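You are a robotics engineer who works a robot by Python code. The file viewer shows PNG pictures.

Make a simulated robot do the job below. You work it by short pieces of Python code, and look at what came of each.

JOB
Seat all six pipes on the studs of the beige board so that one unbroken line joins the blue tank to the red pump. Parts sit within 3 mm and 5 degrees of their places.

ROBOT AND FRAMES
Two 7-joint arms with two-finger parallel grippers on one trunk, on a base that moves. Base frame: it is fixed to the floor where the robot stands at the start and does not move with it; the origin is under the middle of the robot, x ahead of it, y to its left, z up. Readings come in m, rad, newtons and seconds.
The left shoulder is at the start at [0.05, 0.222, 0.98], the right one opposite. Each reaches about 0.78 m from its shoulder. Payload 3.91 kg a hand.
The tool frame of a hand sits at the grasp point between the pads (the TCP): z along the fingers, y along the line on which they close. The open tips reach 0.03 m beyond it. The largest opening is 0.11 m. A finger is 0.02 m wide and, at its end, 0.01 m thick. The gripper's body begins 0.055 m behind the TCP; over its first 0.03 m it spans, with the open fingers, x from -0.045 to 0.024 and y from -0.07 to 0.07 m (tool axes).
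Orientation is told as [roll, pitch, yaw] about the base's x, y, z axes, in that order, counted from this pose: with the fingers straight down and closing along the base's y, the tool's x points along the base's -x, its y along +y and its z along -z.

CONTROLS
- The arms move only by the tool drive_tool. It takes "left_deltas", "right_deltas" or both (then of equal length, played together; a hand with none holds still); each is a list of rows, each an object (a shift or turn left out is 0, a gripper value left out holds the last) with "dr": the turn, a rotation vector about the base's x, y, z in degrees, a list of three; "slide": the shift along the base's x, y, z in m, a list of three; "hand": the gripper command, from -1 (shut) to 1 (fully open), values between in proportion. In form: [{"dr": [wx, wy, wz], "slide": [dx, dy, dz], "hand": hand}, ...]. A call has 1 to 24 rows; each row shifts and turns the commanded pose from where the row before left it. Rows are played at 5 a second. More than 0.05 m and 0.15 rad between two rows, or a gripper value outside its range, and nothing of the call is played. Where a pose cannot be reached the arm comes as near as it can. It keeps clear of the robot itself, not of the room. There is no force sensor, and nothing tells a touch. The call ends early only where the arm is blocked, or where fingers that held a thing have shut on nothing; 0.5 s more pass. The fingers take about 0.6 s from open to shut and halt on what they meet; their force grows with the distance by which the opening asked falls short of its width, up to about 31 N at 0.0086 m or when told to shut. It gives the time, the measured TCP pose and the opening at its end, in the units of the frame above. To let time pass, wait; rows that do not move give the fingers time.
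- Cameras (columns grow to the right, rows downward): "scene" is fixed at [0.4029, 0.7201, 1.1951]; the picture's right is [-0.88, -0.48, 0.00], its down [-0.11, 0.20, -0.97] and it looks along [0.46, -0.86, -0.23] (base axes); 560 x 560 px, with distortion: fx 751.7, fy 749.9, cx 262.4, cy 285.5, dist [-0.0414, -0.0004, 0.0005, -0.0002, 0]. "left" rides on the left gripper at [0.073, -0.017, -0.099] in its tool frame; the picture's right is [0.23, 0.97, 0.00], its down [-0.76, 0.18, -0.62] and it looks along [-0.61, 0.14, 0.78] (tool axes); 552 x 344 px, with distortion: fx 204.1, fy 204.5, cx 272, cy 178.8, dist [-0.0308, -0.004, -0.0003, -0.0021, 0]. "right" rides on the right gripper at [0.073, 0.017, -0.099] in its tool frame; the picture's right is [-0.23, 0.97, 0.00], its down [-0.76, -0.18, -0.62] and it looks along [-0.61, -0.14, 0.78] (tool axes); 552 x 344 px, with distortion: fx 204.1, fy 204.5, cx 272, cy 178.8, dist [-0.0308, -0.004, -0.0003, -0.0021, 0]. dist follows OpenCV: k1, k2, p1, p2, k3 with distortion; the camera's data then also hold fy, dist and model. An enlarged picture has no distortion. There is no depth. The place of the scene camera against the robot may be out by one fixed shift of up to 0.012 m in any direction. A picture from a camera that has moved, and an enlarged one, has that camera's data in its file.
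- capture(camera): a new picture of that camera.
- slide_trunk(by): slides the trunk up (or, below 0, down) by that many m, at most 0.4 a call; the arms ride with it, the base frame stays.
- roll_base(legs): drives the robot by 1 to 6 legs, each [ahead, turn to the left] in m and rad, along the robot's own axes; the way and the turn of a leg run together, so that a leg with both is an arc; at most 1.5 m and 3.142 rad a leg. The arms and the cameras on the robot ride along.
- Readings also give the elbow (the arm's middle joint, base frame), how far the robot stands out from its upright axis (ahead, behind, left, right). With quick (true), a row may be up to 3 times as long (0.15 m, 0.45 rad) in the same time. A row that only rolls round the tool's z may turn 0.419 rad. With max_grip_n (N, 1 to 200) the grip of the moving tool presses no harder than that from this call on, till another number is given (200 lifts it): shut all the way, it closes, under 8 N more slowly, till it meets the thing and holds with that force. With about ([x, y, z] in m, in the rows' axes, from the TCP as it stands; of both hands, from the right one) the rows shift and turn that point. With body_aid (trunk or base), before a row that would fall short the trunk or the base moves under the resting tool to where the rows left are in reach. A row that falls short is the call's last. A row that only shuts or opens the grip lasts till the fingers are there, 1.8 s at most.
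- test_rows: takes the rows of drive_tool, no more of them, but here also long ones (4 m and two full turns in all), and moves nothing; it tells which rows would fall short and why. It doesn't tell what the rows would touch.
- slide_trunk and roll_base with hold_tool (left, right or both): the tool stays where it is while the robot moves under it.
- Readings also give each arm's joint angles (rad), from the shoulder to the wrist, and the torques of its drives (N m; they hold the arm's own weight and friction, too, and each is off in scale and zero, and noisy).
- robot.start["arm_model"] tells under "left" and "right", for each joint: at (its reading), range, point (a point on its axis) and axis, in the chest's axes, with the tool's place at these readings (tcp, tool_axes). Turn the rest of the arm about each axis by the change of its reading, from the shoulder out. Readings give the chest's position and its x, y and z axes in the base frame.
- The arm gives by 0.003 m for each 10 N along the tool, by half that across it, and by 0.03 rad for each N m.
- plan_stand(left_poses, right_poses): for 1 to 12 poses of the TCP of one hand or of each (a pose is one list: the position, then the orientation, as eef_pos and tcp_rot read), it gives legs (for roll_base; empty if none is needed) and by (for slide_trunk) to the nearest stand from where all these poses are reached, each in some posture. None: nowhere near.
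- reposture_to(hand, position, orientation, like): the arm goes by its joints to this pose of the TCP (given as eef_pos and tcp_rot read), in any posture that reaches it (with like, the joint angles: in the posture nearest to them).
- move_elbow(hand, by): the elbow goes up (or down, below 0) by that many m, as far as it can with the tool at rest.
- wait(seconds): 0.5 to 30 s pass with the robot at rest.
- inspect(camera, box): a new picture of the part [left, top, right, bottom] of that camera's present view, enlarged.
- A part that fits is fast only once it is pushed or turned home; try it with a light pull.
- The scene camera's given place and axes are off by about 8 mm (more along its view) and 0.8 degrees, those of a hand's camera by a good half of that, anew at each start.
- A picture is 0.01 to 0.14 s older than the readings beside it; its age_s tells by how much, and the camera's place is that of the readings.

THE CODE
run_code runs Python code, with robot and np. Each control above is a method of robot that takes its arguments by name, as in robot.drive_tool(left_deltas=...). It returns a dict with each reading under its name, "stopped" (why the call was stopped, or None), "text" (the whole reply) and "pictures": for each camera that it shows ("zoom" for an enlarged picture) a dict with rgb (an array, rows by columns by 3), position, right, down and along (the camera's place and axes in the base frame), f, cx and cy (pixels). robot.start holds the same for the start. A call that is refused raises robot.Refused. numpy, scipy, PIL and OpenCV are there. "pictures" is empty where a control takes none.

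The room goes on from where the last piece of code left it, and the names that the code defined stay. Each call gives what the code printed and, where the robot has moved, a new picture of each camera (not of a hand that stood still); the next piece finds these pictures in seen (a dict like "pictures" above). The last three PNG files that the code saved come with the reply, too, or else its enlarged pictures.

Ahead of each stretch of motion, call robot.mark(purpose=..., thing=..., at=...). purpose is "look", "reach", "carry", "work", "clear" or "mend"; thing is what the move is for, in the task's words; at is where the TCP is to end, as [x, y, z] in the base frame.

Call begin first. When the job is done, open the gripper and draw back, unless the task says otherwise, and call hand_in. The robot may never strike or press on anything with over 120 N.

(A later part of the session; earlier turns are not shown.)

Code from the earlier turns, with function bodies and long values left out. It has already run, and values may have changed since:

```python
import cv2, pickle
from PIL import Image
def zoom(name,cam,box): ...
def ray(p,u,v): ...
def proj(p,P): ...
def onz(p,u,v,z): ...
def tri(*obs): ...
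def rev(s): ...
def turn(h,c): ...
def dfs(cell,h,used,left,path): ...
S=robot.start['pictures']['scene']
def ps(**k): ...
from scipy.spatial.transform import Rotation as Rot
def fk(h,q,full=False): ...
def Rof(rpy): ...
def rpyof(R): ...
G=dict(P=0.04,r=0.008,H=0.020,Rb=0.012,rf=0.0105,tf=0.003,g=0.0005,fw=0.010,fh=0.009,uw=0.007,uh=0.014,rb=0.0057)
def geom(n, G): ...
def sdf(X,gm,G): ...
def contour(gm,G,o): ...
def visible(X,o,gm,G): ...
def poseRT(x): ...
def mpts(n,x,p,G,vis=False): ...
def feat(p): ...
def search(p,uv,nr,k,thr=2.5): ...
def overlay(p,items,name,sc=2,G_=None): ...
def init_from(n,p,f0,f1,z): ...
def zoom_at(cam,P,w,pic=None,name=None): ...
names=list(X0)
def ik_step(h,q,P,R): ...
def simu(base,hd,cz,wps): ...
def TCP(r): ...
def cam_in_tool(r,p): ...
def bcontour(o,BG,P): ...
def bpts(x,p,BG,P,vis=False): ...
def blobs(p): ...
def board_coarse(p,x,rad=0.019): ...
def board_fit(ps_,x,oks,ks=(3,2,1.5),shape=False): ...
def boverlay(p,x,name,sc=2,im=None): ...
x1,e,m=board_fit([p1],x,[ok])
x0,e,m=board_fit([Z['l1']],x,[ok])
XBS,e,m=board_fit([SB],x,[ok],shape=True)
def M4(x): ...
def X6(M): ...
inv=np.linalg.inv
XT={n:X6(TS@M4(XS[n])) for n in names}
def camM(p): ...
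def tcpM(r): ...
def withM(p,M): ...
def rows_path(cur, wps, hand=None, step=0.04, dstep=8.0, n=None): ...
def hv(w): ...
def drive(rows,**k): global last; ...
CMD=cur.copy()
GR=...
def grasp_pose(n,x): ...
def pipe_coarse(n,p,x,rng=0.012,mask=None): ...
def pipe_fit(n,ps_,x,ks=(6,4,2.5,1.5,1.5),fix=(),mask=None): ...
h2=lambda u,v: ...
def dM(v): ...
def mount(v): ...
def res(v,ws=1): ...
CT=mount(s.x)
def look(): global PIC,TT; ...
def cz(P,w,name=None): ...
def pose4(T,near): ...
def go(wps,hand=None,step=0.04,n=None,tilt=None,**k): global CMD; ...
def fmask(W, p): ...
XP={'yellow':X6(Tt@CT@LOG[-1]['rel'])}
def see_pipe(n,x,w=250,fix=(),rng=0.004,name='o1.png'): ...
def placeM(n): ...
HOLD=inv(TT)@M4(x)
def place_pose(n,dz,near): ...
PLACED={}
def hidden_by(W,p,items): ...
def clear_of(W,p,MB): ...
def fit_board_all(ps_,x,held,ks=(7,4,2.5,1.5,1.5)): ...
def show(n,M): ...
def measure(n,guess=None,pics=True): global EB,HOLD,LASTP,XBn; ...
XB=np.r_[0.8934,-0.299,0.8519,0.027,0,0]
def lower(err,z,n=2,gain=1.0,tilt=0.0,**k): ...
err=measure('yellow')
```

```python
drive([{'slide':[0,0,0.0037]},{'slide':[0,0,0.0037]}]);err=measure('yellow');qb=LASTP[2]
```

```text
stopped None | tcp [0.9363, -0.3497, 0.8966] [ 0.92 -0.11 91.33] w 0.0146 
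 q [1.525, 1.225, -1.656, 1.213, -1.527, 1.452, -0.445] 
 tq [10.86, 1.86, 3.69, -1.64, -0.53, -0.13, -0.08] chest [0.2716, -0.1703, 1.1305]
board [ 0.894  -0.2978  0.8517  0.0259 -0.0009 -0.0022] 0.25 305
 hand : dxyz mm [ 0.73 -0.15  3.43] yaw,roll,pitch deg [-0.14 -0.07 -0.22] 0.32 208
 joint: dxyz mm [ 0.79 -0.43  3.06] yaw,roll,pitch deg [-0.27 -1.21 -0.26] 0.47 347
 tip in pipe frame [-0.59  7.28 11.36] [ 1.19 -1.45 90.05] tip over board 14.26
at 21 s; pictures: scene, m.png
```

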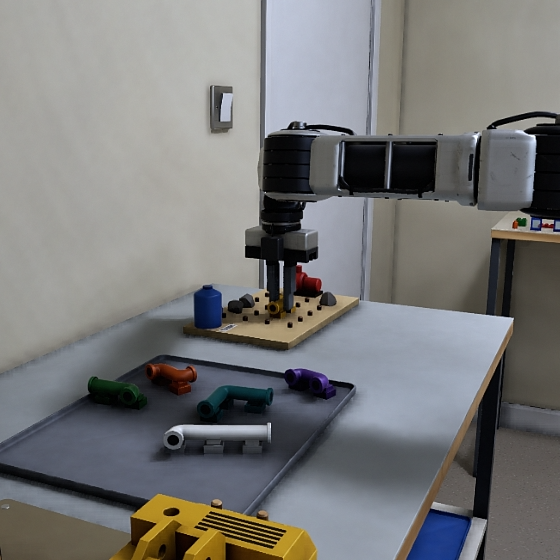

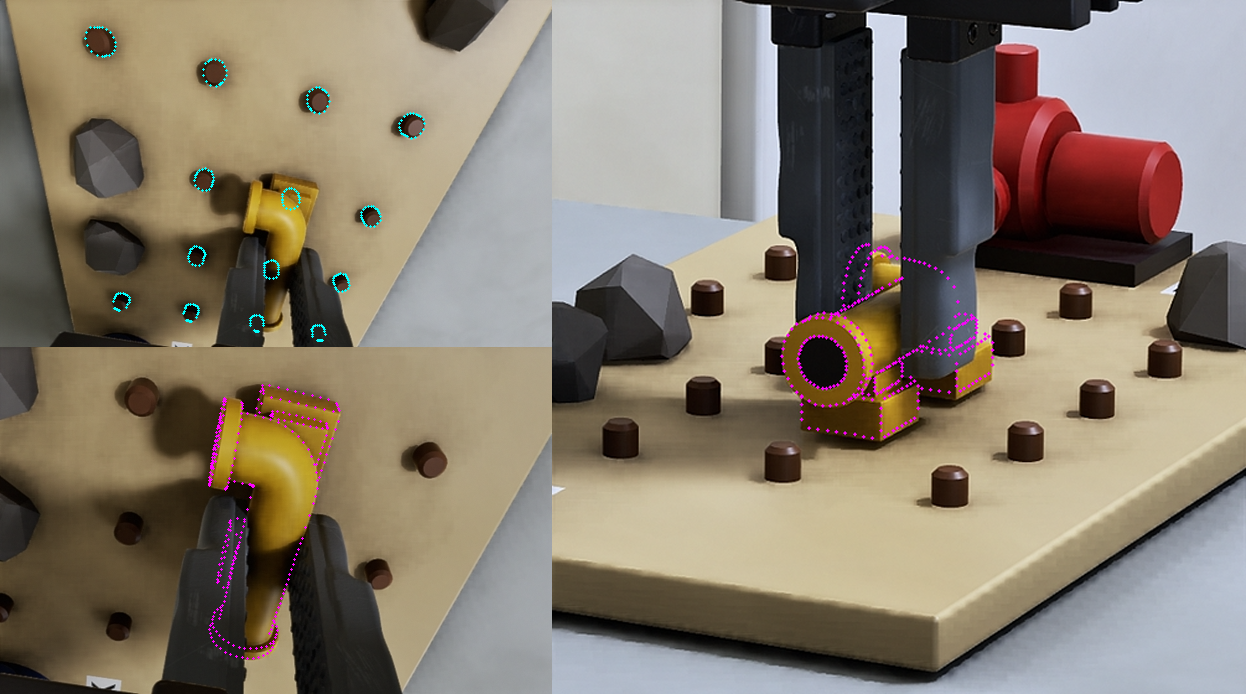

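```python
def scene_z(n,M0,fix=()):
    q=zoom_at('scene',(M4(XBS)@placeM(n))[:3,3]+[0,0,.012],94,S);MB=M4(XBn);q=withM(q,MB@inv(M4(XBS))@camM(q))
    x,e,m=pipe_fit(n,[q],X6(MB@M0),ks=(7,4,2.5,1.5),fix=(1,)+tuple(fix),mask=fmask);print(' scene:',show(n,inv(MB)@M4(x)),e,m);return q
scene_z('yellow',EB)
drive([{'slide':[-0.0003,-0.0005,0.007]}],max_grip_n=200)
drive([{'slide':[0,0,-0.005]},{'slide':[0,0,-0.005]},{'slide':[0,0,-0.005]},{'slide':[0,0,-0.0045]},{}])
look();q=scene_z('yellow',placeM('yellow'));Image.fromarray(q['rgb']).save('o1.png')
```

```text
scene: dxyz mm [ 0.9  -0.43  1.65] yaw,roll,pitch deg [-0.13  0.33  0.3 ] 0.26 196
stopped None | tcp [0.9364, -0.3504, 0.9043] [ 0.63 -0.23 91.5 ] w 0.0146 
 q [1.539, 1.225, -1.651, 1.213, -1.534, 1.47, -0.443] 
 tq [10.3, 0.54, 3.9, -0.86, 0.06, -0.08, 0.01] chest [0.2718, -0.1701, 1.1306]
stopped None | tcp [0.9356, -0.3503, 0.8944] [ 0.46  0.11 91.56] w 0.0146 
 q [1.511, 1.218, -1.651, 1.204, -1.531, 1.44, -0.447] 
 tq [3.1, -0.55, -0.18, -0.14, 0.19, -1.13, 0.03] chest [0.2715, -0.1692, 1.1309]
 scene: dxyz mm [ 0.68 -0.02  0.  ] yaw,roll,pitch deg [-0.01  0.16  0.17] 0.27 191
at 22 s; pictures: scene, o1.png
```

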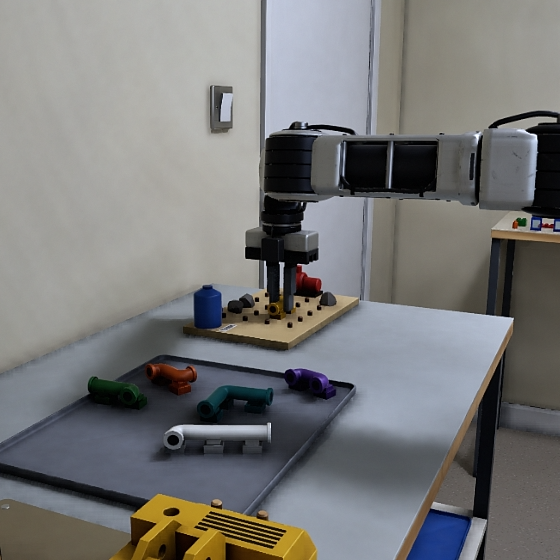

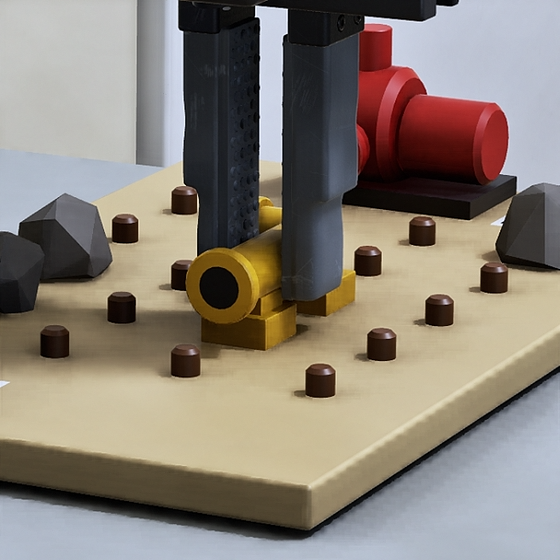

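```python
drive([{'slide':[0,0,0.006]},{'slide':[0,0,0.004]},{'slide':[0,0,0.0019]}]);look();q=scene_z('yellow',placeM('yellow'));Image.fromarray(q['rgb']).save('o1.png')
```

```text
stopped None | tcp [0.9357, -0.3492, 0.8989] [ 0.57 -0.06 91.39] w 0.0146 
 q [1.52, 1.227, -1.646, 1.218, -1.534, 1.456, -0.442] 
 tq [9.79, 0.87, 3.42, -1.57, 0.04, -0.16, -0.05] chest [0.2727, -0.1714, 1.1301]
 scene: dxyz mm [ 0.59 -0.02  0.28] yaw,roll,pitch deg [ 0.37 -1.8  -2.07] 0.64 105
at 23 s; pictures: scene, left, o1.png
```

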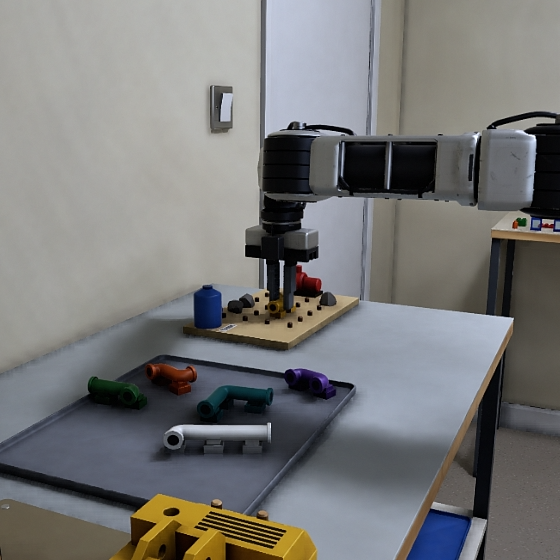

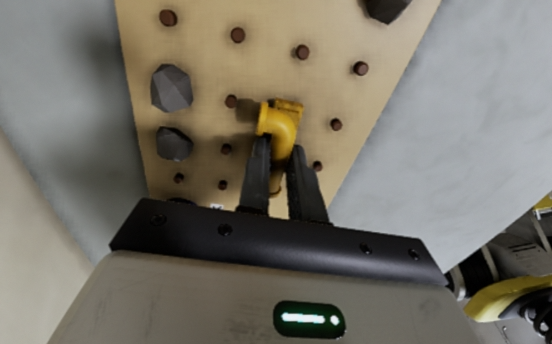

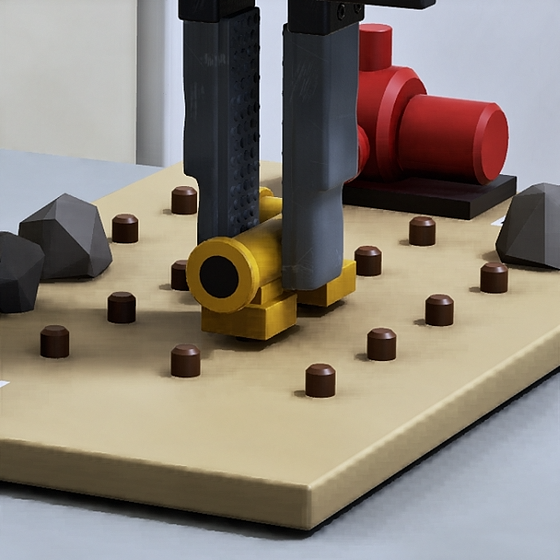

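```python
M0=placeM('yellow');M0[:3,3]+=[0.0005,0,0.003];scene_z('yellow',M0)
drive([{'slide':[-0.0003,0,-0.0035]},{'slide':[0,0,-0.0035]},{},{'slide':[0,0,0.003]}]);look()
scene_z('yellow',placeM('yellow'))
GR['teal']=([-0.010,0.04/3],180,0.012)
OFF=np.r_[XP['yellow'][:2]-XT['yellow'][:2],0,0,0,0];OFFB=np.r_[XB[:2]-((x0+x1)/2)[:2],0,0,0,0];print(OFF,OFFB)
for n in names:
    if n!='yellow':
        a=(0.19-XT[n][1])/0.55;XP[n]=XT[n]+OFF*(1-a)+OFFB*a;XP[n][2]=0.8422;XP[n][4:]=0
print(XP)
```

```text
scene: dxyz mm [ 0.5  -0.    3.04] yaw,roll,pitch deg [-0.17  0.23  0.35] 0.27 195
stopped None | tcp [0.9353, -0.3494, 0.8952] [ 0.46 -0.06 91.44] w 0.0146 
 q [1.511, 1.225, -1.646, 1.215, -1.534, 1.445, -0.443] 
 tq [9.86, 1.3, 3.4, -0.88, -0.01, -0.09, -0.03] chest [0.2724, -0.1712, 1.1301]
 scene: dxyz mm [ 0.89 -0.02 -0.14] yaw,roll,pitch deg [-0.02  0.2   0.35] 0.28 195
[-0.0034 -0.0053  0.      0.      0.      0.    ] [-0.0081 -0.0034  0.      0.      0.      0.    ]
{'yellow': array([ 0.9057,  0.1886,  0.8425, -0.9258,  0.0003, -0.0018]), 'green': array([ 0.9387,  0.0661,  0.8422, -1.4131,  0.    ,  0.    ]), 'orange': array([ 0.9183, -0.0079,  0.8422, -0.371 ,  0.    ,  0.    ]), 'white': array([0.7787, 0.1134, 0.8422, 2.0581, 0.    , 0.    ]), 'teal': array([ 0.8169,  0.0159,  0.8422, -1.3676,  0.    ,  0.    ]), 'purple': array([ 0.7563, -0.0828,  0.8422,  2.9068,  0.    ,  0.    ])}
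at 24 s; pictures: scene, left, 135_zoom.png, 138_zoom.png
```

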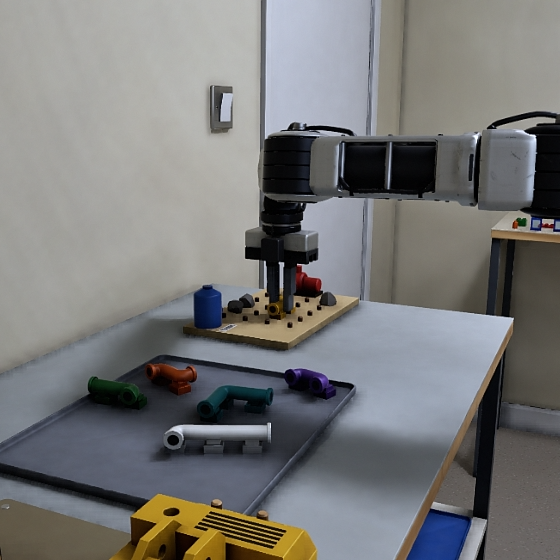

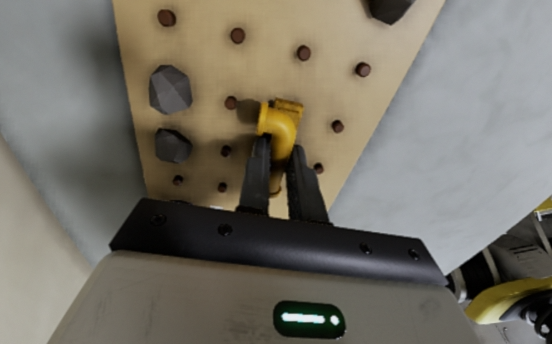

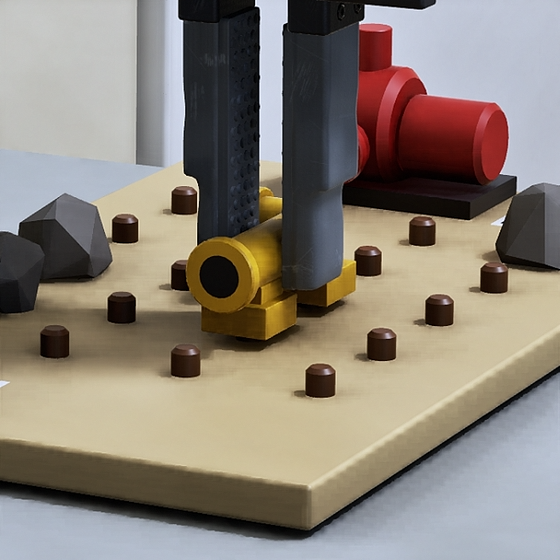

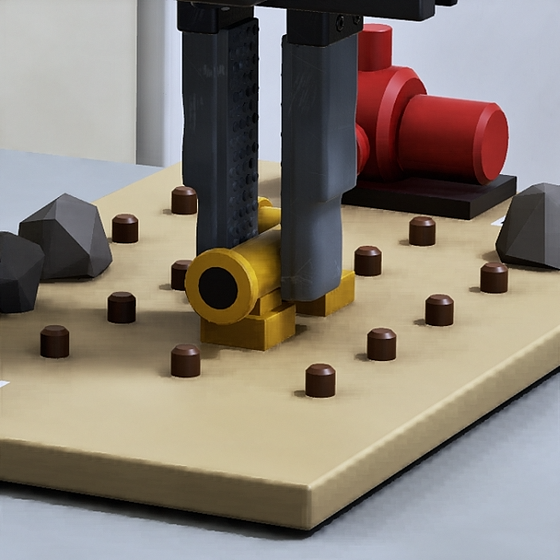

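```python
def tiltnow(): return np.degrees(Rot.from_matrix(TT[:3,:3]@Rof([0,0,np.radians(pose4(TT,0)[3])]).T).as_rotvec())[:2]
def release_and_reach(n0,wrel,n1,near,wopen,tilt=None):
    global CMD
    look();c=pose4(TT,CMD[3]);gp=grasp_pose(n1,XP[n1]);gp[3]=near+(gp[3]-near+180)%360-180
    robot.mark(purpose='clear',thing=n0+' pipe',at=list(c[:3]+[0,0,.04]))
    drive([{'hand':hv(wrel)}])
    robot.mark(purpose='reach',thing=n1+' pipe',at=list(gp[:3]))
    up=np.r_[c[:2],0.922,c[3]];hov=np.r_[gp[:2],0.912,gp[3]];a=up+(hov-up)*.15;b=up+(hov-up)*.85;a[2]=0.955;b[2]=0.945
    mid=np.r_[c[:2],(c[2]+up[2])/2,c[3]]
    rows=rows_path(c,[up],n=2)+rows_path(up,[a,b,hov],hand=(3,hv(wopen)))
    t=-tiltnow() if tilt is None else tilt
    for r_ in rows[2:]: r_['dr'][0]+=float(t[0])/(len(rows)-2);r_['dr'][1]+=float(t[1])/(len(rows)-2)
    tr=robot.test_rows(left_deltas=rows)['text']
    if 'every row' not in tr: print(tr);return
    drive(rows);CMD=hov;look();print(pose4(TT,CMD[3]),hov,tiltnow())
release_and_reach('yellow',0.025,'teal',100,0.04)
PLACED['yellow']=placeM('yellow')@M4([0.0008,0,0,0,0,0])
x,p=see_pipe('teal',XP['teal'],w=260,fix=(4,5),rng=0.008)
q=scene_z('yellow',PLACED['yellow']);Image.fromarray(q['rgb']).save('o2.png')
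```

```text
stopped None | tcp [0.9365, -0.3491, 0.8925] [ 0.46 -0.06 91.44] w 0.0246 
 q [1.51, 1.225, -1.646, 1.216, -1.534, 1.443, -0.442] 
 tq [9.61, 0.38, 4.22, -1.05, 0.08, -0.05, -0.05] chest [0.2727, -0.1713, 1.1301]
stopped None | tcp [0.8275, 0.028, 0.9122] [  0.11   0.06 102.04] w 0.0398 
 q [1.674, 2.477, -1.672, 1.937, -1.656, 1.564, -0.782] 
 tq [-4.37, -1.13, 3.69, -0.44, 0.05, 0.01, 0.04] chest [0.2727, -0.1705, 1.1303]
[  0.8278   0.0262   0.9107 101.795 ] [  0.828    0.0284   0.912  101.6408] [-0.1827  0.1196]
teal [ 0.8162  0.019   0.842  -1.3641  0.      0.    ] 0.27 379 | tip in pipe frame mm [-4.54 12.79 38.74] rpy [  0.15   0.15 179.95]
 scene: dxyz mm [ 0.86 -0.   -0.03] yaw,roll,pitch deg [-0.12  0.   -0.37] 0.28 137
at 28 s; pictures: scene, left, o1.png, o2.png
```

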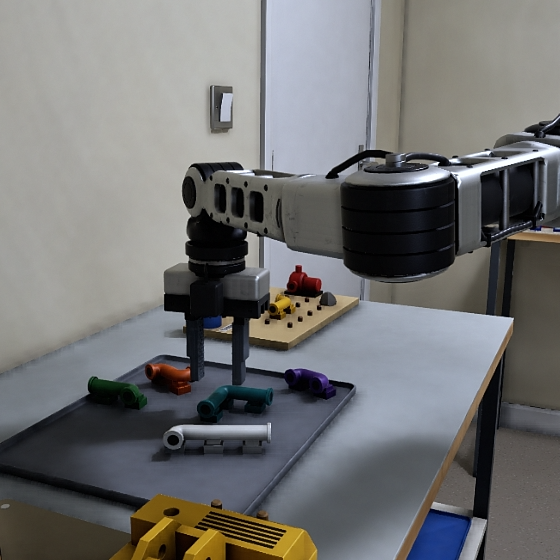

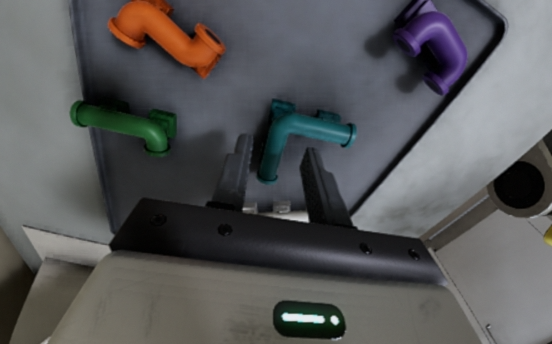

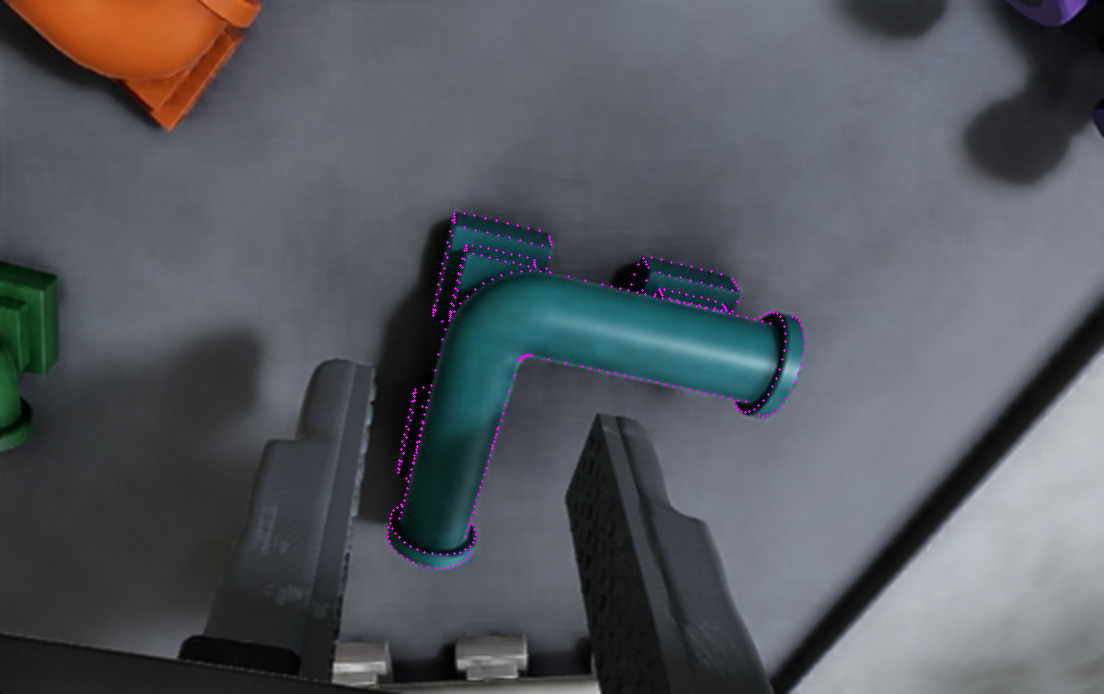

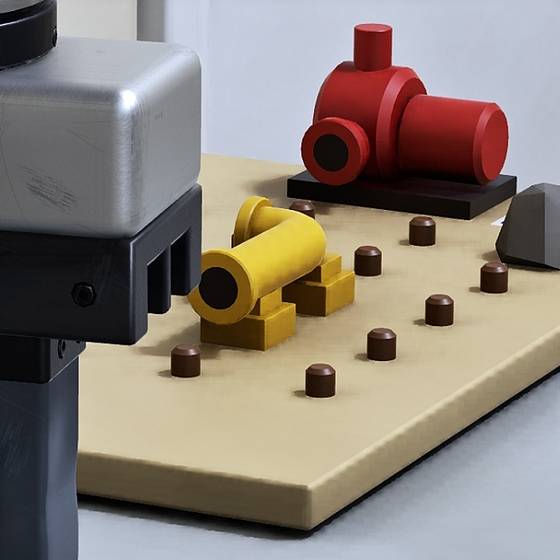

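```python
XP['teal']=x
for n in ('green','orange','purple'):
    y,_=see_pipe(n,XP[n],w=190,fix=(4,5),rng=0.008,name=None);XP[n]=y
def pick(n,wnear,w=250,tol=0.0012):
    global HOLD
    gp=grasp_pose(n,XP[n]);gp[3]=CMD[3]+(gp[3]-CMD[3]+180)%360-180
    go([gp],hand=(0,hv(wnear)),step=0.014)
    x,p=see_pipe(n,XP[n],w=w,fix=(4,5));XP[n]=x
    d=TT[:3,:3].T@(grasp_pose(n,x)[:3]-TT[:3,3]);print('left to go in tool axes',d*1e3)
    if abs(d[1])>tol or abs(d[0])>0.003 or abs(d[2])>0.0017: return False
    return shut(n,w)
def shut(n,w=250):
    global HOLD
    drive([{'hand':-1}],max_grip_n=25);look()
    x,p=see_pipe(n,XP[n],w=w,rng=0.0014);HOLD=inv(TT)@M4(x);return True
print(pick('teal',0.03))
```

```text
green [ 0.9418  0.0626  0.8421 -1.4058  0.      0.    ] 0.27 317 | tip in pipe frame mm [  17.35 -118.46   38.69] rpy [   0.15    0.15 -177.66]
orange [ 0.9216 -0.0122  0.8423 -0.3608  0.      0.    ] 0.47 282 | tip in pipe frame mm [-101.33    2.64   38.45] rpy [  0.15   0.15 122.47]
purple [ 0.7584 -0.0857  0.8413  2.913   0.      0.    ] 0.3 314 | tip in pipe frame mm [ -42.27 -124.55   39.47] rpy [  0.15   0.15 -65.11]
stopped None | tcp [0.8275, 0.0339, 0.8845] [  0.11   0.   102.04] w 0.0296 
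 q [1.686, 2.484, -1.765, 1.911, -1.695, 1.485, -0.805] 
 tq [-3.57, -0.66, 4.08, -0.19, 0.04, -0.21, 0.04] chest [0.2727, -0.1705, 1.1302]
 tool [  0.828    0.0333   0.8836 101.8528] err [ 0.83  1.8  -0.41  0.01] tilt [-0.01  0.21]
teal [ 0.8161  0.0198  0.8426 -1.3644  0.      0.    ] 0.26 360 | tip in pipe frame mm [-10.8   14.34  11.02] rpy [   0.2    -0.03 -179.97]
left to go in tool axes [ 0.7869  1.1132 -0.9748]
stopped None | tcp [0.8274, 0.0338, 0.8845] [  0.11   0.   102.04] w 0.0146 
 q [1.686, 2.484, -1.765, 1.913, -1.695, 1.485, -0.805] 
 tq [-4.42, -0.68, 4.03, -0.35, 0.06, -0.12, -0.04] chest [0.2727, -0.1705, 1.1302]
teal [ 0.8176  0.0202  0.8428 -1.3698  0.0166  0.0072] 0.27 273 | tip in pipe frame mm [-10.77  12.9   10.48] rpy [   1.12    0.38 -179.65]
True
at 30 s; pictures: scene, left, o1.png
```

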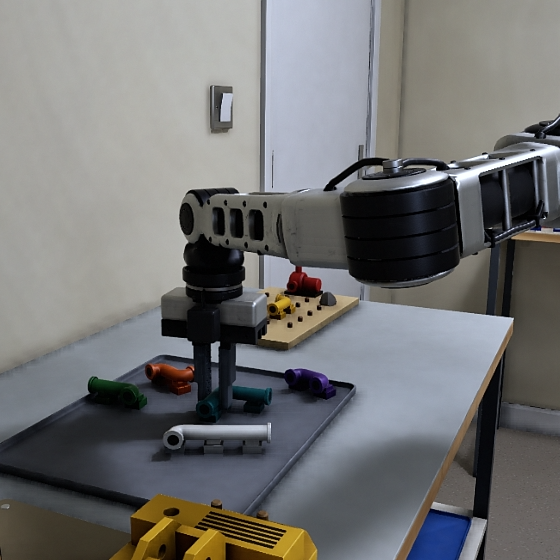

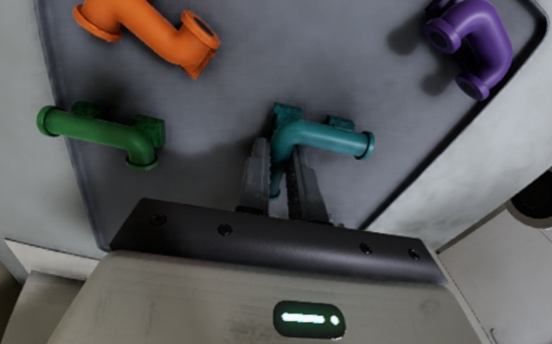

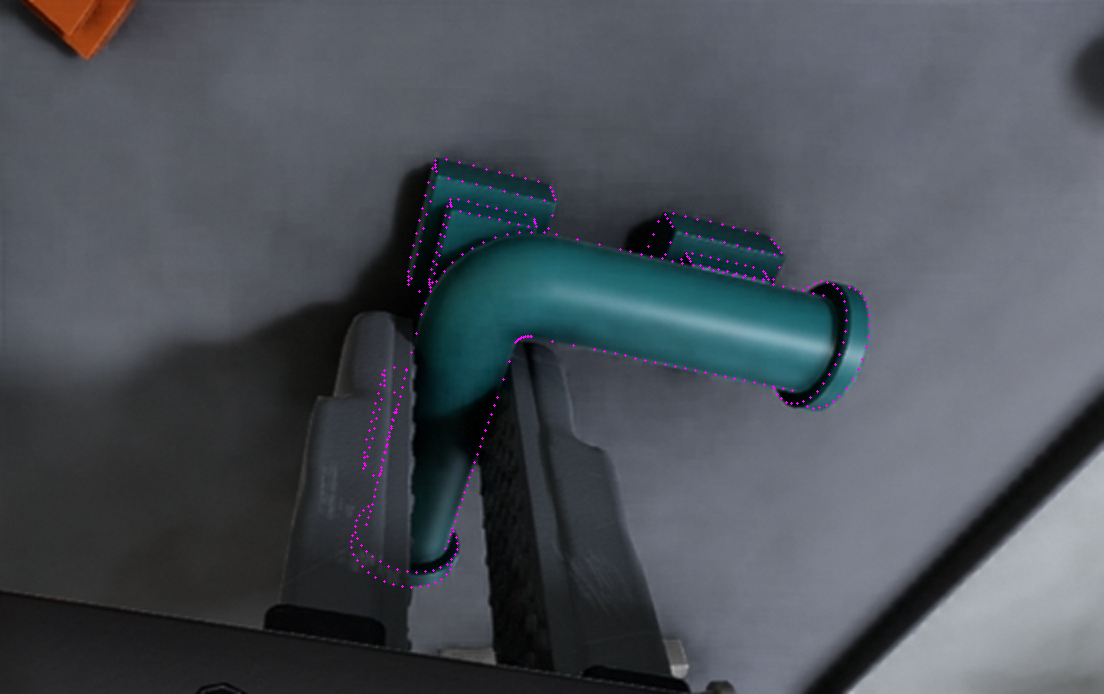

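```python
import inspect as _i
def measure(n,guess=None,pics=True,use_scene=True):
    global HOLD,XBn,EB,LASTP
    look();Mp=guess if guess is not None else TT@HOLD
    box=lambda b:withM(robot.inspect(camera='left',box=b)['pictures']['zoom'],TT@CT)
    pw=box([110,0,440,206]);pn=cz(Mp[:3,3]+[0,0,.015],260 if n in('white','teal') else 200)
    xp,e,m=pipe_fit(n,[pn],X6(Mp),mask=fmask)
    XBn,eb,mb=fit_board_all([pw],XB,[(n,M4(xp))]);MB=M4(XBn)
    XBn,eb,mb=fit_board_all([pw,pn],XBn,[(n,M4(xp))],ks=(2,1.5));MB=M4(XBn)
    print('board',XBn,eb,mb);print(' hand :',show(n,inv(MB)@M4(xp)),e,m)
    q=zoom_at('scene',(M4(XBS)@inv(MB)@M4(xp))[:3,3]+[0,0,.012],94,S);q=withM(q,MB@inv(M4(XBS))@camM(q))
    mk=lambda W,p:fmask(W,p)&hidden_by(W,p,[(k,MB@M) for k,M in PLACED.items()])&clear_of(W,p,MB)
    xj,e,m=pipe_fit(n,[pn,q] if use_scene else [pn],xp,ks=(8,6,4,2.5,1.5,1.5),mask=mk);EB=inv(MB)@M4(xj);print(' joint:',show(n,EB),e,m)
    HOLD=inv(TT)@M4(xj);Tl=inv(HOLD);print(' tip in pipe frame',np.round((Tl@[0,0,.03,1])[:3]*1e3,2),np.round(np.degrees(rpyof(Tl[:3,:3])),2),'tip over board',np.round((inv(MB)@TT@[0,0,.03,1])[2]*1e3,2))
    LASTP=(pw,pn,q)
    if pics:
        it=[(k,X6(MB@M)) for k,M in PLACED.items()]
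        a=boverlay(pw,XBn,None,1,overlay(pw,it,None,1));b=overlay(pn,[(n,xj)],None,1);c_=overlay(q,[(n,xj)],None,1)
        c_=cv2.resize(c_,(694,694),interpolation=cv2.INTER_CUBIC)
        Image.fromarray(np.hstack([np.vstack([a,b]),c_])).save('m.png')
    return X6(inv(placeM(n))@EB)
def carry(n,near,dz=0.025,zc=0.965):
    global CMD
    look();pp=place_pose(n,dz,near);c=pose4(TT,CMD[3]);print(pp)
    robot.mark(purpose='carry',thing=n+' pipe',at=list(pp[:3]-[0,0,dz]))
    up=c+[0,0,.038,0];top=pp+[0,0,.02,0];a=up+(top-up)*.14;b=up+(top-up)*.88;a[2]=zc-.008;b[2]=zc
    rows=rows_path(c,[up,a,b,top])+rows_path(top,[pp],n=2)
    tr=robot.test_rows(left_deltas=rows[:24])['text'];print(len(rows),tr)
    if 'every row' not in tr: return
    for i in range(0,len(rows),24):
        r=drive(rows[i:i+24])
        if r['stopped']: print(r['text']);break
    CMD=pp;look();print(pose4(TT,CMD[3]))
carry('teal',180);err=measure('teal')
```

```text
[  0.9526  -0.4181   0.9177 181.8936]
16 every row is in reach
stopped None | tcp [0.9508, -0.4166, 0.9176] [  -0.11    0.11 -177.73] w 0.0146 
 q [1.524, 0.965, -1.571, 0.876, -1.571, 1.524, 1.066] 
 tq [12.99, 0.81, 2.69, -1.09, 0.02, -0.14, -0.05] chest [0.2729, -0.1692, 1.13]
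[  0.9532  -0.4168   0.9159 182.2625]
board [ 0.8947 -0.2988  0.8514  0.0305 -0.0028 -0.0032] 0.29 939
 hand : dxyz mm [-0.81  0.9  23.24] yaw,roll,pitch deg [0.39 1.08 0.19] 0.26 289
 joint: dxyz mm [-0.85  0.75 23.12] yaw,roll,pitch deg [ 0.7   0.73 -0.04] 0.38 532
 tip in pipe frame [-10.59  13.06  10.75] [  0.46  -0.03 179.82] tip over board 34.03
at 34 s; pictures: scene, left, m.png
```

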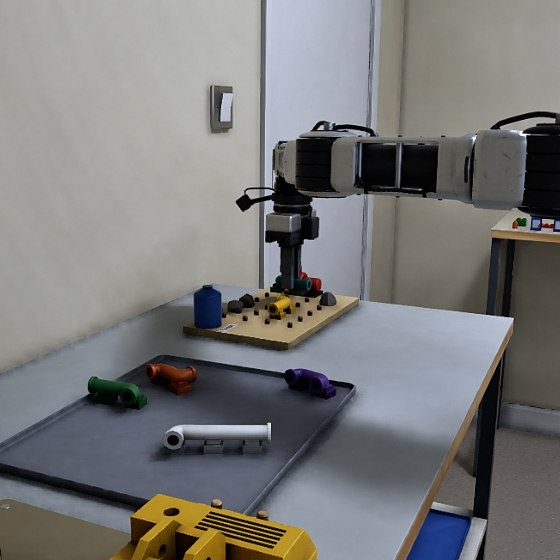

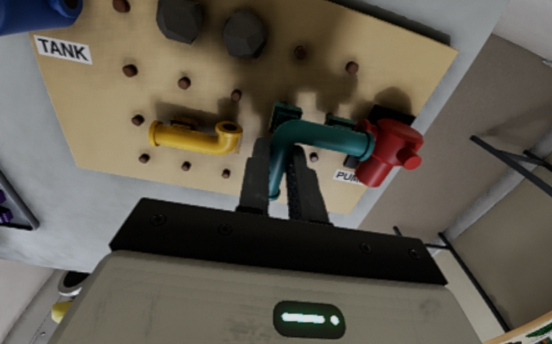

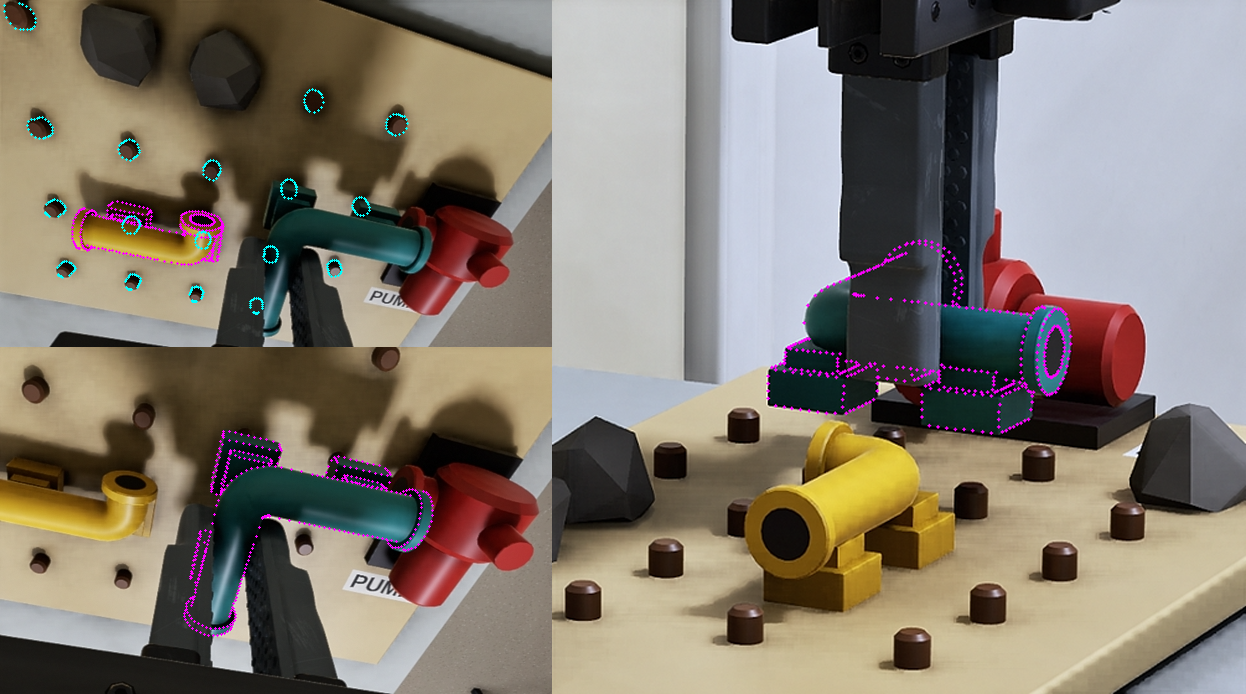

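```python
def worst(n,err):
    cs=geom(n,G)[0];return np.abs((cs@M4(err)[:3,:3].T+err[:3]-cs)[:,:2]).max()
def press(n,err,over=0.0035):
    robot.mark(purpose='work',thing=n+' pipe',at=list(TT[:3,3]-[0,0,err[2]]))
    Rb=Rot.from_euler('z',XB[3]).as_matrix();d=Rb@np.r_[-0.6*err[:2],0];dz=-(err[2]+over)/3
    r=drive([{'slide':[float(d[0]),float(d[1]),float(dz)],'dr':[0,0,float(-0.6*np.degrees(err[3]))]},{'slide':[0,0,float(dz)]},{'slide':[0,0,float(dz)]},{},{'slide':[0,0,over-0.0007]}])
    if r['stopped']: print(r['text'])
lower(err,0.009,tilt=0.7,gain=0.8);err=measure('teal');print(worst('teal',err))
if worst('teal',err)<0.0009:
    press('teal',err);err=measure('teal')
```

```text
stopped None | tcp [0.9522, -0.417, 0.9049] [   0.46    0.   -178.3 ] w 0.0146 
 q [1.492, 0.963, -1.566, 0.866, -1.562, 1.489, 1.047] 
 tq [12.55, 0.84, 2.6, -0.53, -0.01, -0.23, 0.07] chest [0.2729, -0.1693, 1.13]
board [ 0.8941 -0.2983  0.8532  0.029  -0.0025 -0.0031] 0.28 839
 hand : dxyz mm [-0.31 -0.6   9.92] yaw,roll,pitch deg [-0.02  0.3   0.38] 0.25 289
 joint: dxyz mm [-0.37 -0.72  9.79] yaw,roll,pitch deg [0.21 0.17 0.2 ] 0.27 514
 tip in pipe frame [-10.57  13.1   10.79] [  0.57  -0.06 179.8 ] tip over board 20.66
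0.0008140221459627273
stopped None | tcp [0.9526, -0.416, 0.8944] [   0.46    0.23 -178.48] w 0.0146 
 q [1.471, 0.963, -1.567, 0.869, -1.564, 1.466, 1.047] 
 tq [10.31, 0.12, 1.75, -0.09, 0.51, -0.14, -0.11] chest [0.2728, -0.169, 1.13]
board [ 0.8938 -0.2991  0.8527  0.029  -0.0019 -0.0029] 0.29 809
 hand : dxyz mm [-0.12  0.47  0.48] yaw,roll,pitch deg [-0.24  0.68  0.27] 0.25 291
 joint: dxyz mm [-0.18  0.25  0.05] yaw,roll,pitch deg [ 0.04  0.08 -0.12] 0.26 494
 tip in pipe frame [-10.6   13.09  10.89] [  0.56  -0.1  179.78] tip over board 10.93
at 36 s; pictures: scene, left, m.png
```

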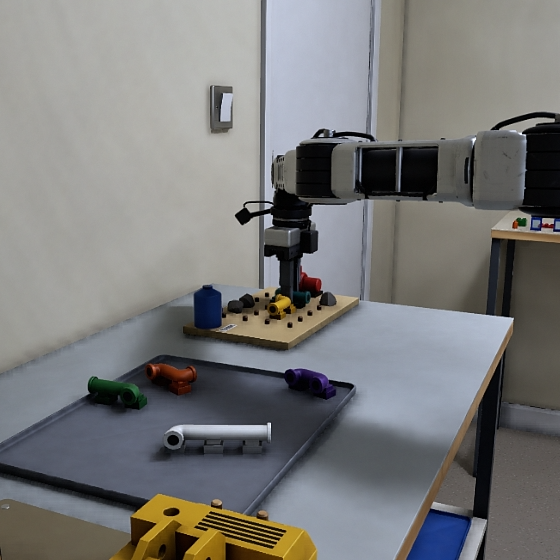

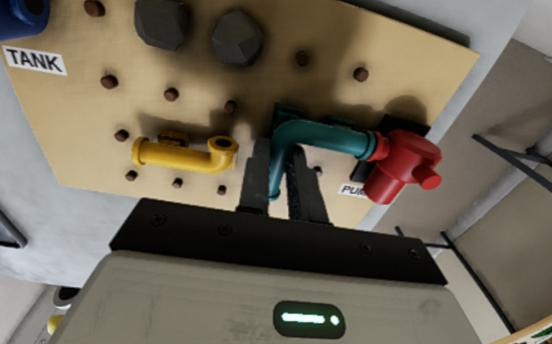

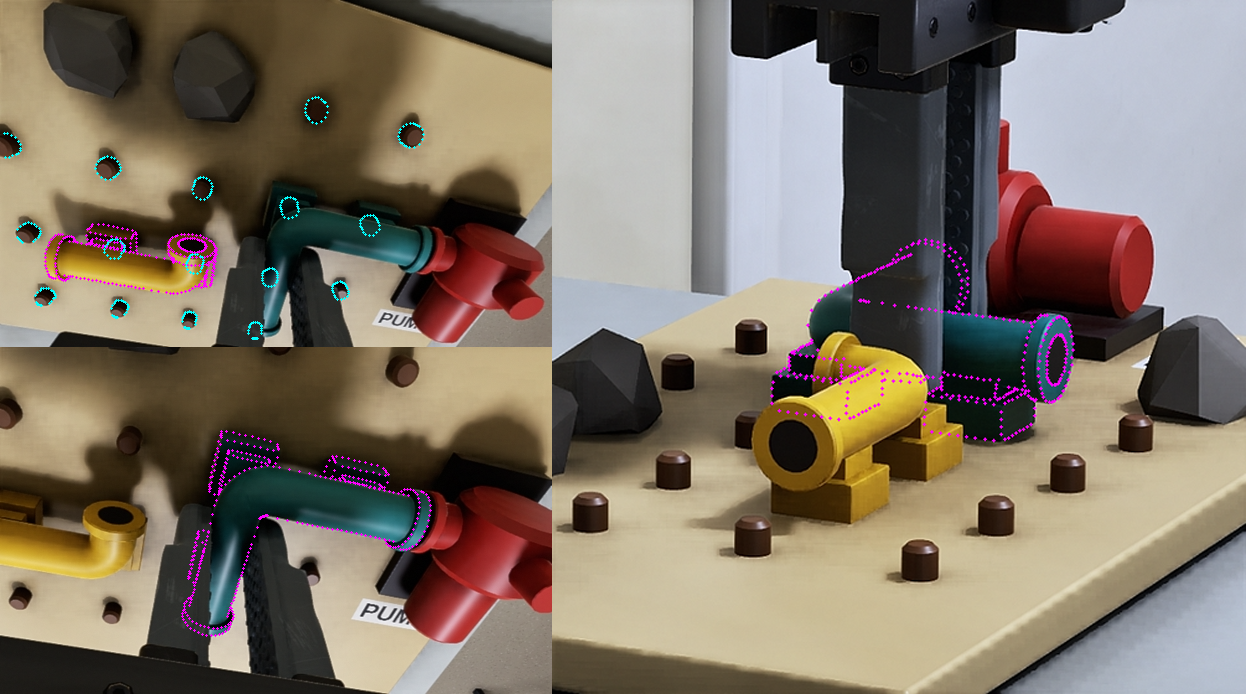

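```python
def note_placed(n,err): PLACED[n]=placeM(n)@M4([err[0],err[1],0,err[3],0,0])
note_placed('teal',err)
release_and_reach('teal',0.024,'green',189,0.04)
XP['green'],p=see_pipe('green',XP['green'],w=200,fix=(4,5),rng=0.008,name='o2.png')
```

```text
stopped None | tcp [0.9514, -0.4162, 0.8925] [   0.46    0.23 -178.48] w 0.0235 
 q [1.468, 0.963, -1.567, 0.874, -1.564, 1.461, 1.052] 
 tq [12.55, 1.37, 2.68, -0.73, 0.03, -0.19, -0.04] chest [0.2728, -0.1692, 1.1299]
stopped None | tcp [0.948, 0.0655, 0.9127] [  -0.17    0.06 -170.45] w 0.0393 
 q [1.616, 2.135, -1.669, 1.3, -1.58, 1.508, 0.449] 
 tq [-2.18, 0.36, 3.1, -0.87, -0.07, -0.17, -0.03] chest [0.2723, -0.17, 1.1287]
[  0.9488   0.0644   0.912  189.4159] [  0.9477   0.0636   0.912  189.4547] [0.0279 0.0317]
green [ 0.9418  0.0631  0.8426 -1.4106  0.      0.    ] 0.26 238 | tip in pipe frame mm [-0.17  7.11 39.39] rpy [ -0.03  -0.03 -89.77]
at 40 s; pictures: scene, left, o2.png
```

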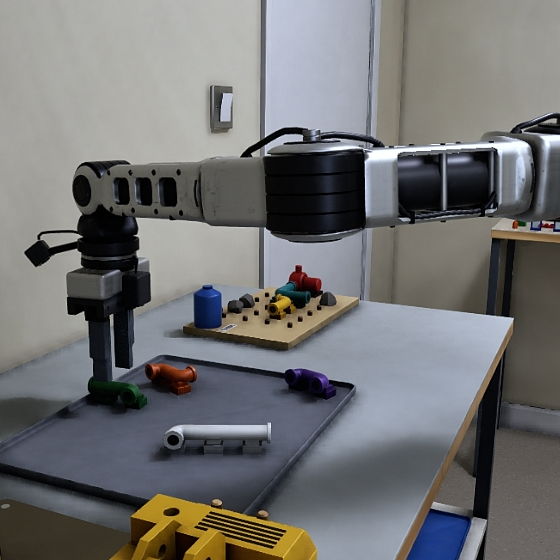

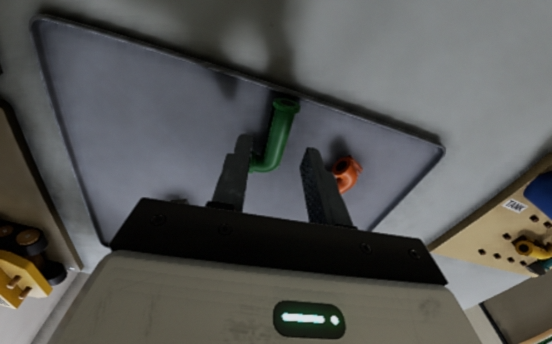

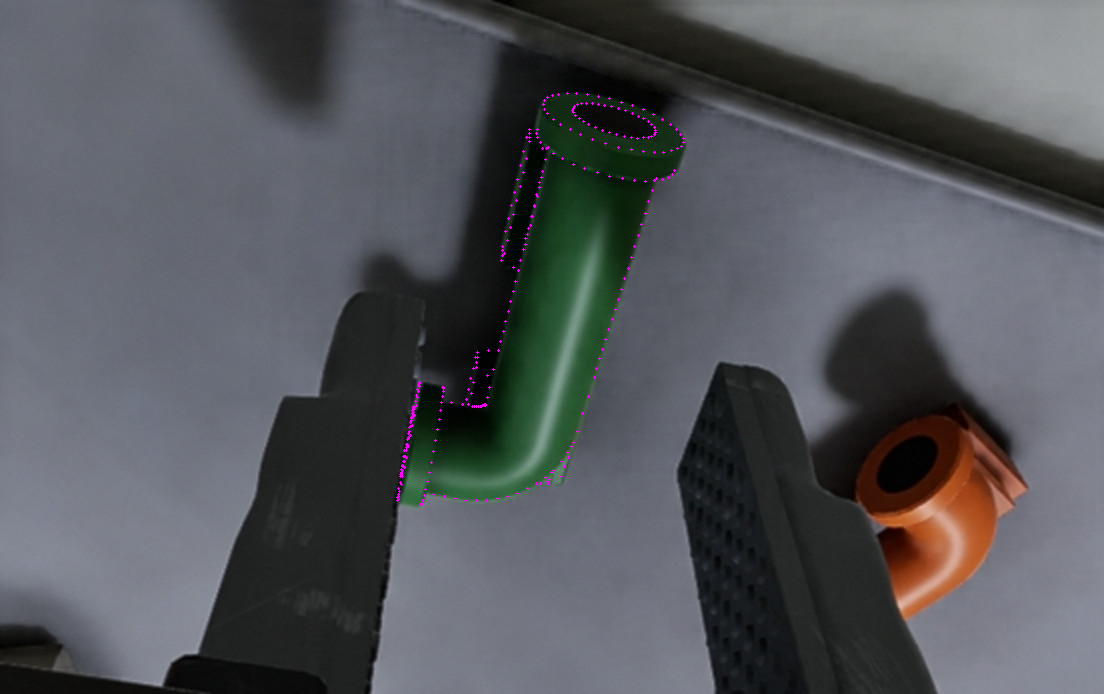

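```python
pw=withM(LASTP[0],inv(M4(XBn))@camM(LASTP[0]))
for q in [(70,83),(113,96),(132,60),(43,40),(190,114),(235,123),(173,80)]: print(q,[np.round(onz(pw,*q,z)[:2]*1e3,1) for z in (0.006,0.012)])
GR['green']=([0,0.0045],270,0.0125)
print(pick('green',0.03,w=200))
```

```text
(70, 83) [array([108.8, -30.3]), array([109.9, -33.2])]
(113, 96) [array([108. , -45.2]), array([109.2, -47.4])]
(132, 60) [array([120.5, -52.3]), array([121.2, -54.3])]
(43, 40) [array([119.5, -23.3]), array([120.1, -26.5])]
(190, 114) [array([108.4, -73.2]), array([109.6, -74.2])]
(235, 123) [array([109.2, -90.4]), array([110.3, -90.7])]
(173, 80) [array([117.9, -66.5]), array([118.6, -67.8])]
stopped None | tcp [0.9459, 0.0657, 0.8845] [  -0.29    0.06 -170.34] w 0.0299 
 q [1.634, 2.136, -1.766, 1.306, -1.571, 1.426, 0.456] 
 tq [-1.24, -0.75, 3.5, -0.83, 0.19, -0.15, -0.11] chest [0.2723, -0.1698, 1.1288]
 tool [  0.9464   0.0657   0.8844 189.4158] err [ 0.11  1.86 -0.75  0.23] tilt [0.14 0.12]
green [ 0.9425  0.0647  0.8428 -1.4076  0.      0.    ] 0.27 216 | tip in pipe frame mm [-0.47  3.89 11.61] rpy [ -0.16  -0.1  -89.93]
left to go in tool axes [ 0.556   0.3884 -0.8905]
stopped None | tcp [0.9459, 0.0656, 0.8844] [  -0.17    0.06 -170.86] w 0.0147 
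 q [1.634, 2.136, -1.766, 1.306, -1.569, 1.424, 0.449] 
 tq [-2.12, -0.88, 3.5, -1.06, 0.02, -0.11, -0.03] chest [0.2724, -0.1698, 1.1288]
green [ 0.9412  0.0648  0.8422 -1.4157  0.0004 -0.0012] 0.23 141 | tip in pipe frame mm [ 0.43  3.79 10.97] rpy [ -0.13  -0.08 -89.88]
True
at 42 s; pictures: scene, left, o1.png
```

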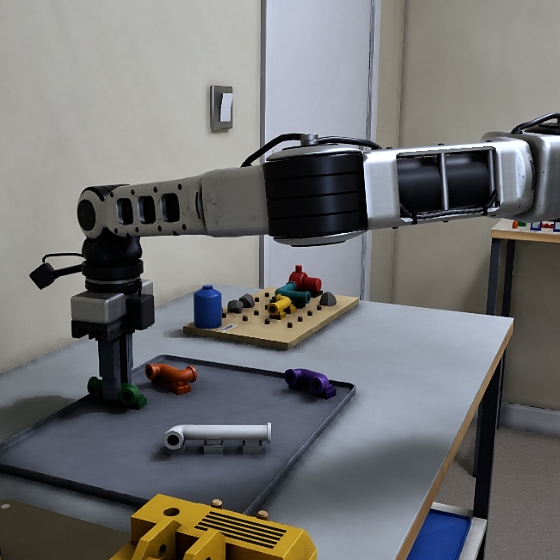

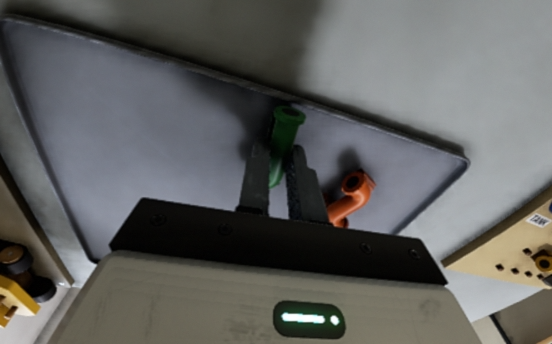

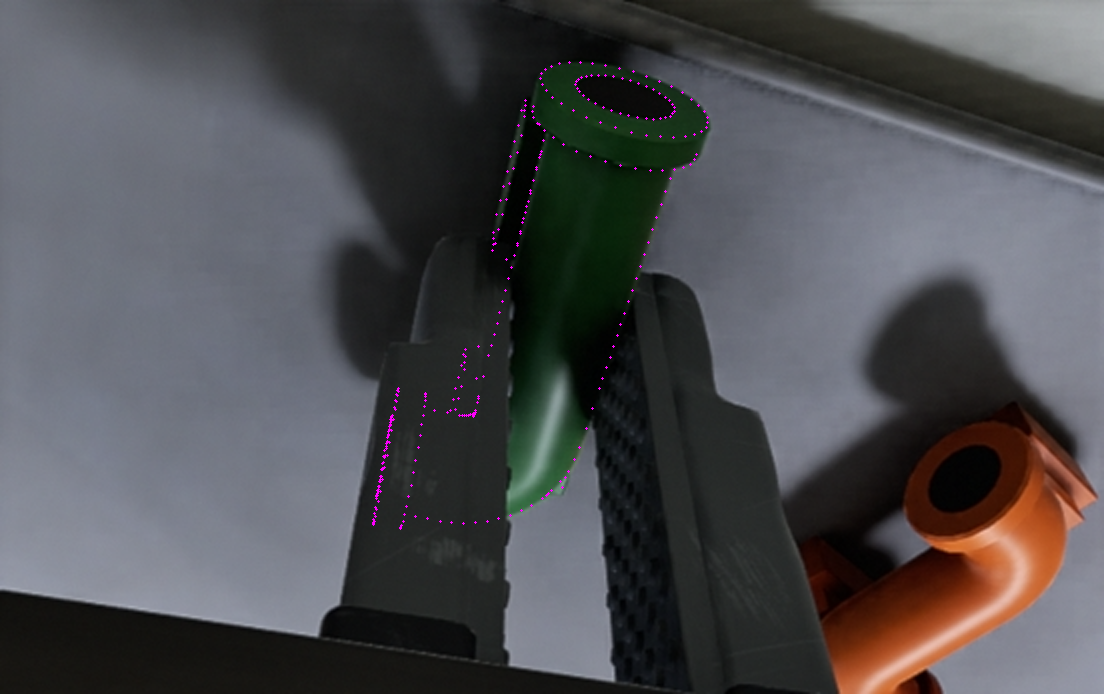

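```python
carry('green',270,zc=0.97);err=measure('green')
```

```text
[  0.9753  -0.353    0.9179 271.6696]
14 every row is in reach
stopped None | tcp [0.979, -0.3525, 0.9197] [ -0.11  -0.06 -88.24] w 0.0147 
 q [1.445, 1.129, -1.435, 0.953, -1.625, 1.557, 2.539] 
 tq [10.83, 1.65, 3.3, -0.82, 0.06, -0.18, -0.08] chest [0.2721, -0.169, 1.1321]
[  0.9783  -0.3526   0.9191 271.6639]
board [ 0.8945 -0.2986  0.8514  0.0278 -0.0043 -0.0064] 0.27 893
 hand : dxyz mm [ 2.06  0.02 27.38] yaw,roll,pitch deg [-0.22 -0.22 -0.3 ] 0.38 150
 joint: dxyz mm [ 2.42 -0.53 25.38] yaw,roll,pitch deg [ 0.14 -0.06 -0.11] 0.28 407
 tip in pipe frame [ 0.16  3.96 11.53] [ -0.45   0.17 -90.06] tip over board 36.9
at 45 s; pictures: scene, left, m.png
```

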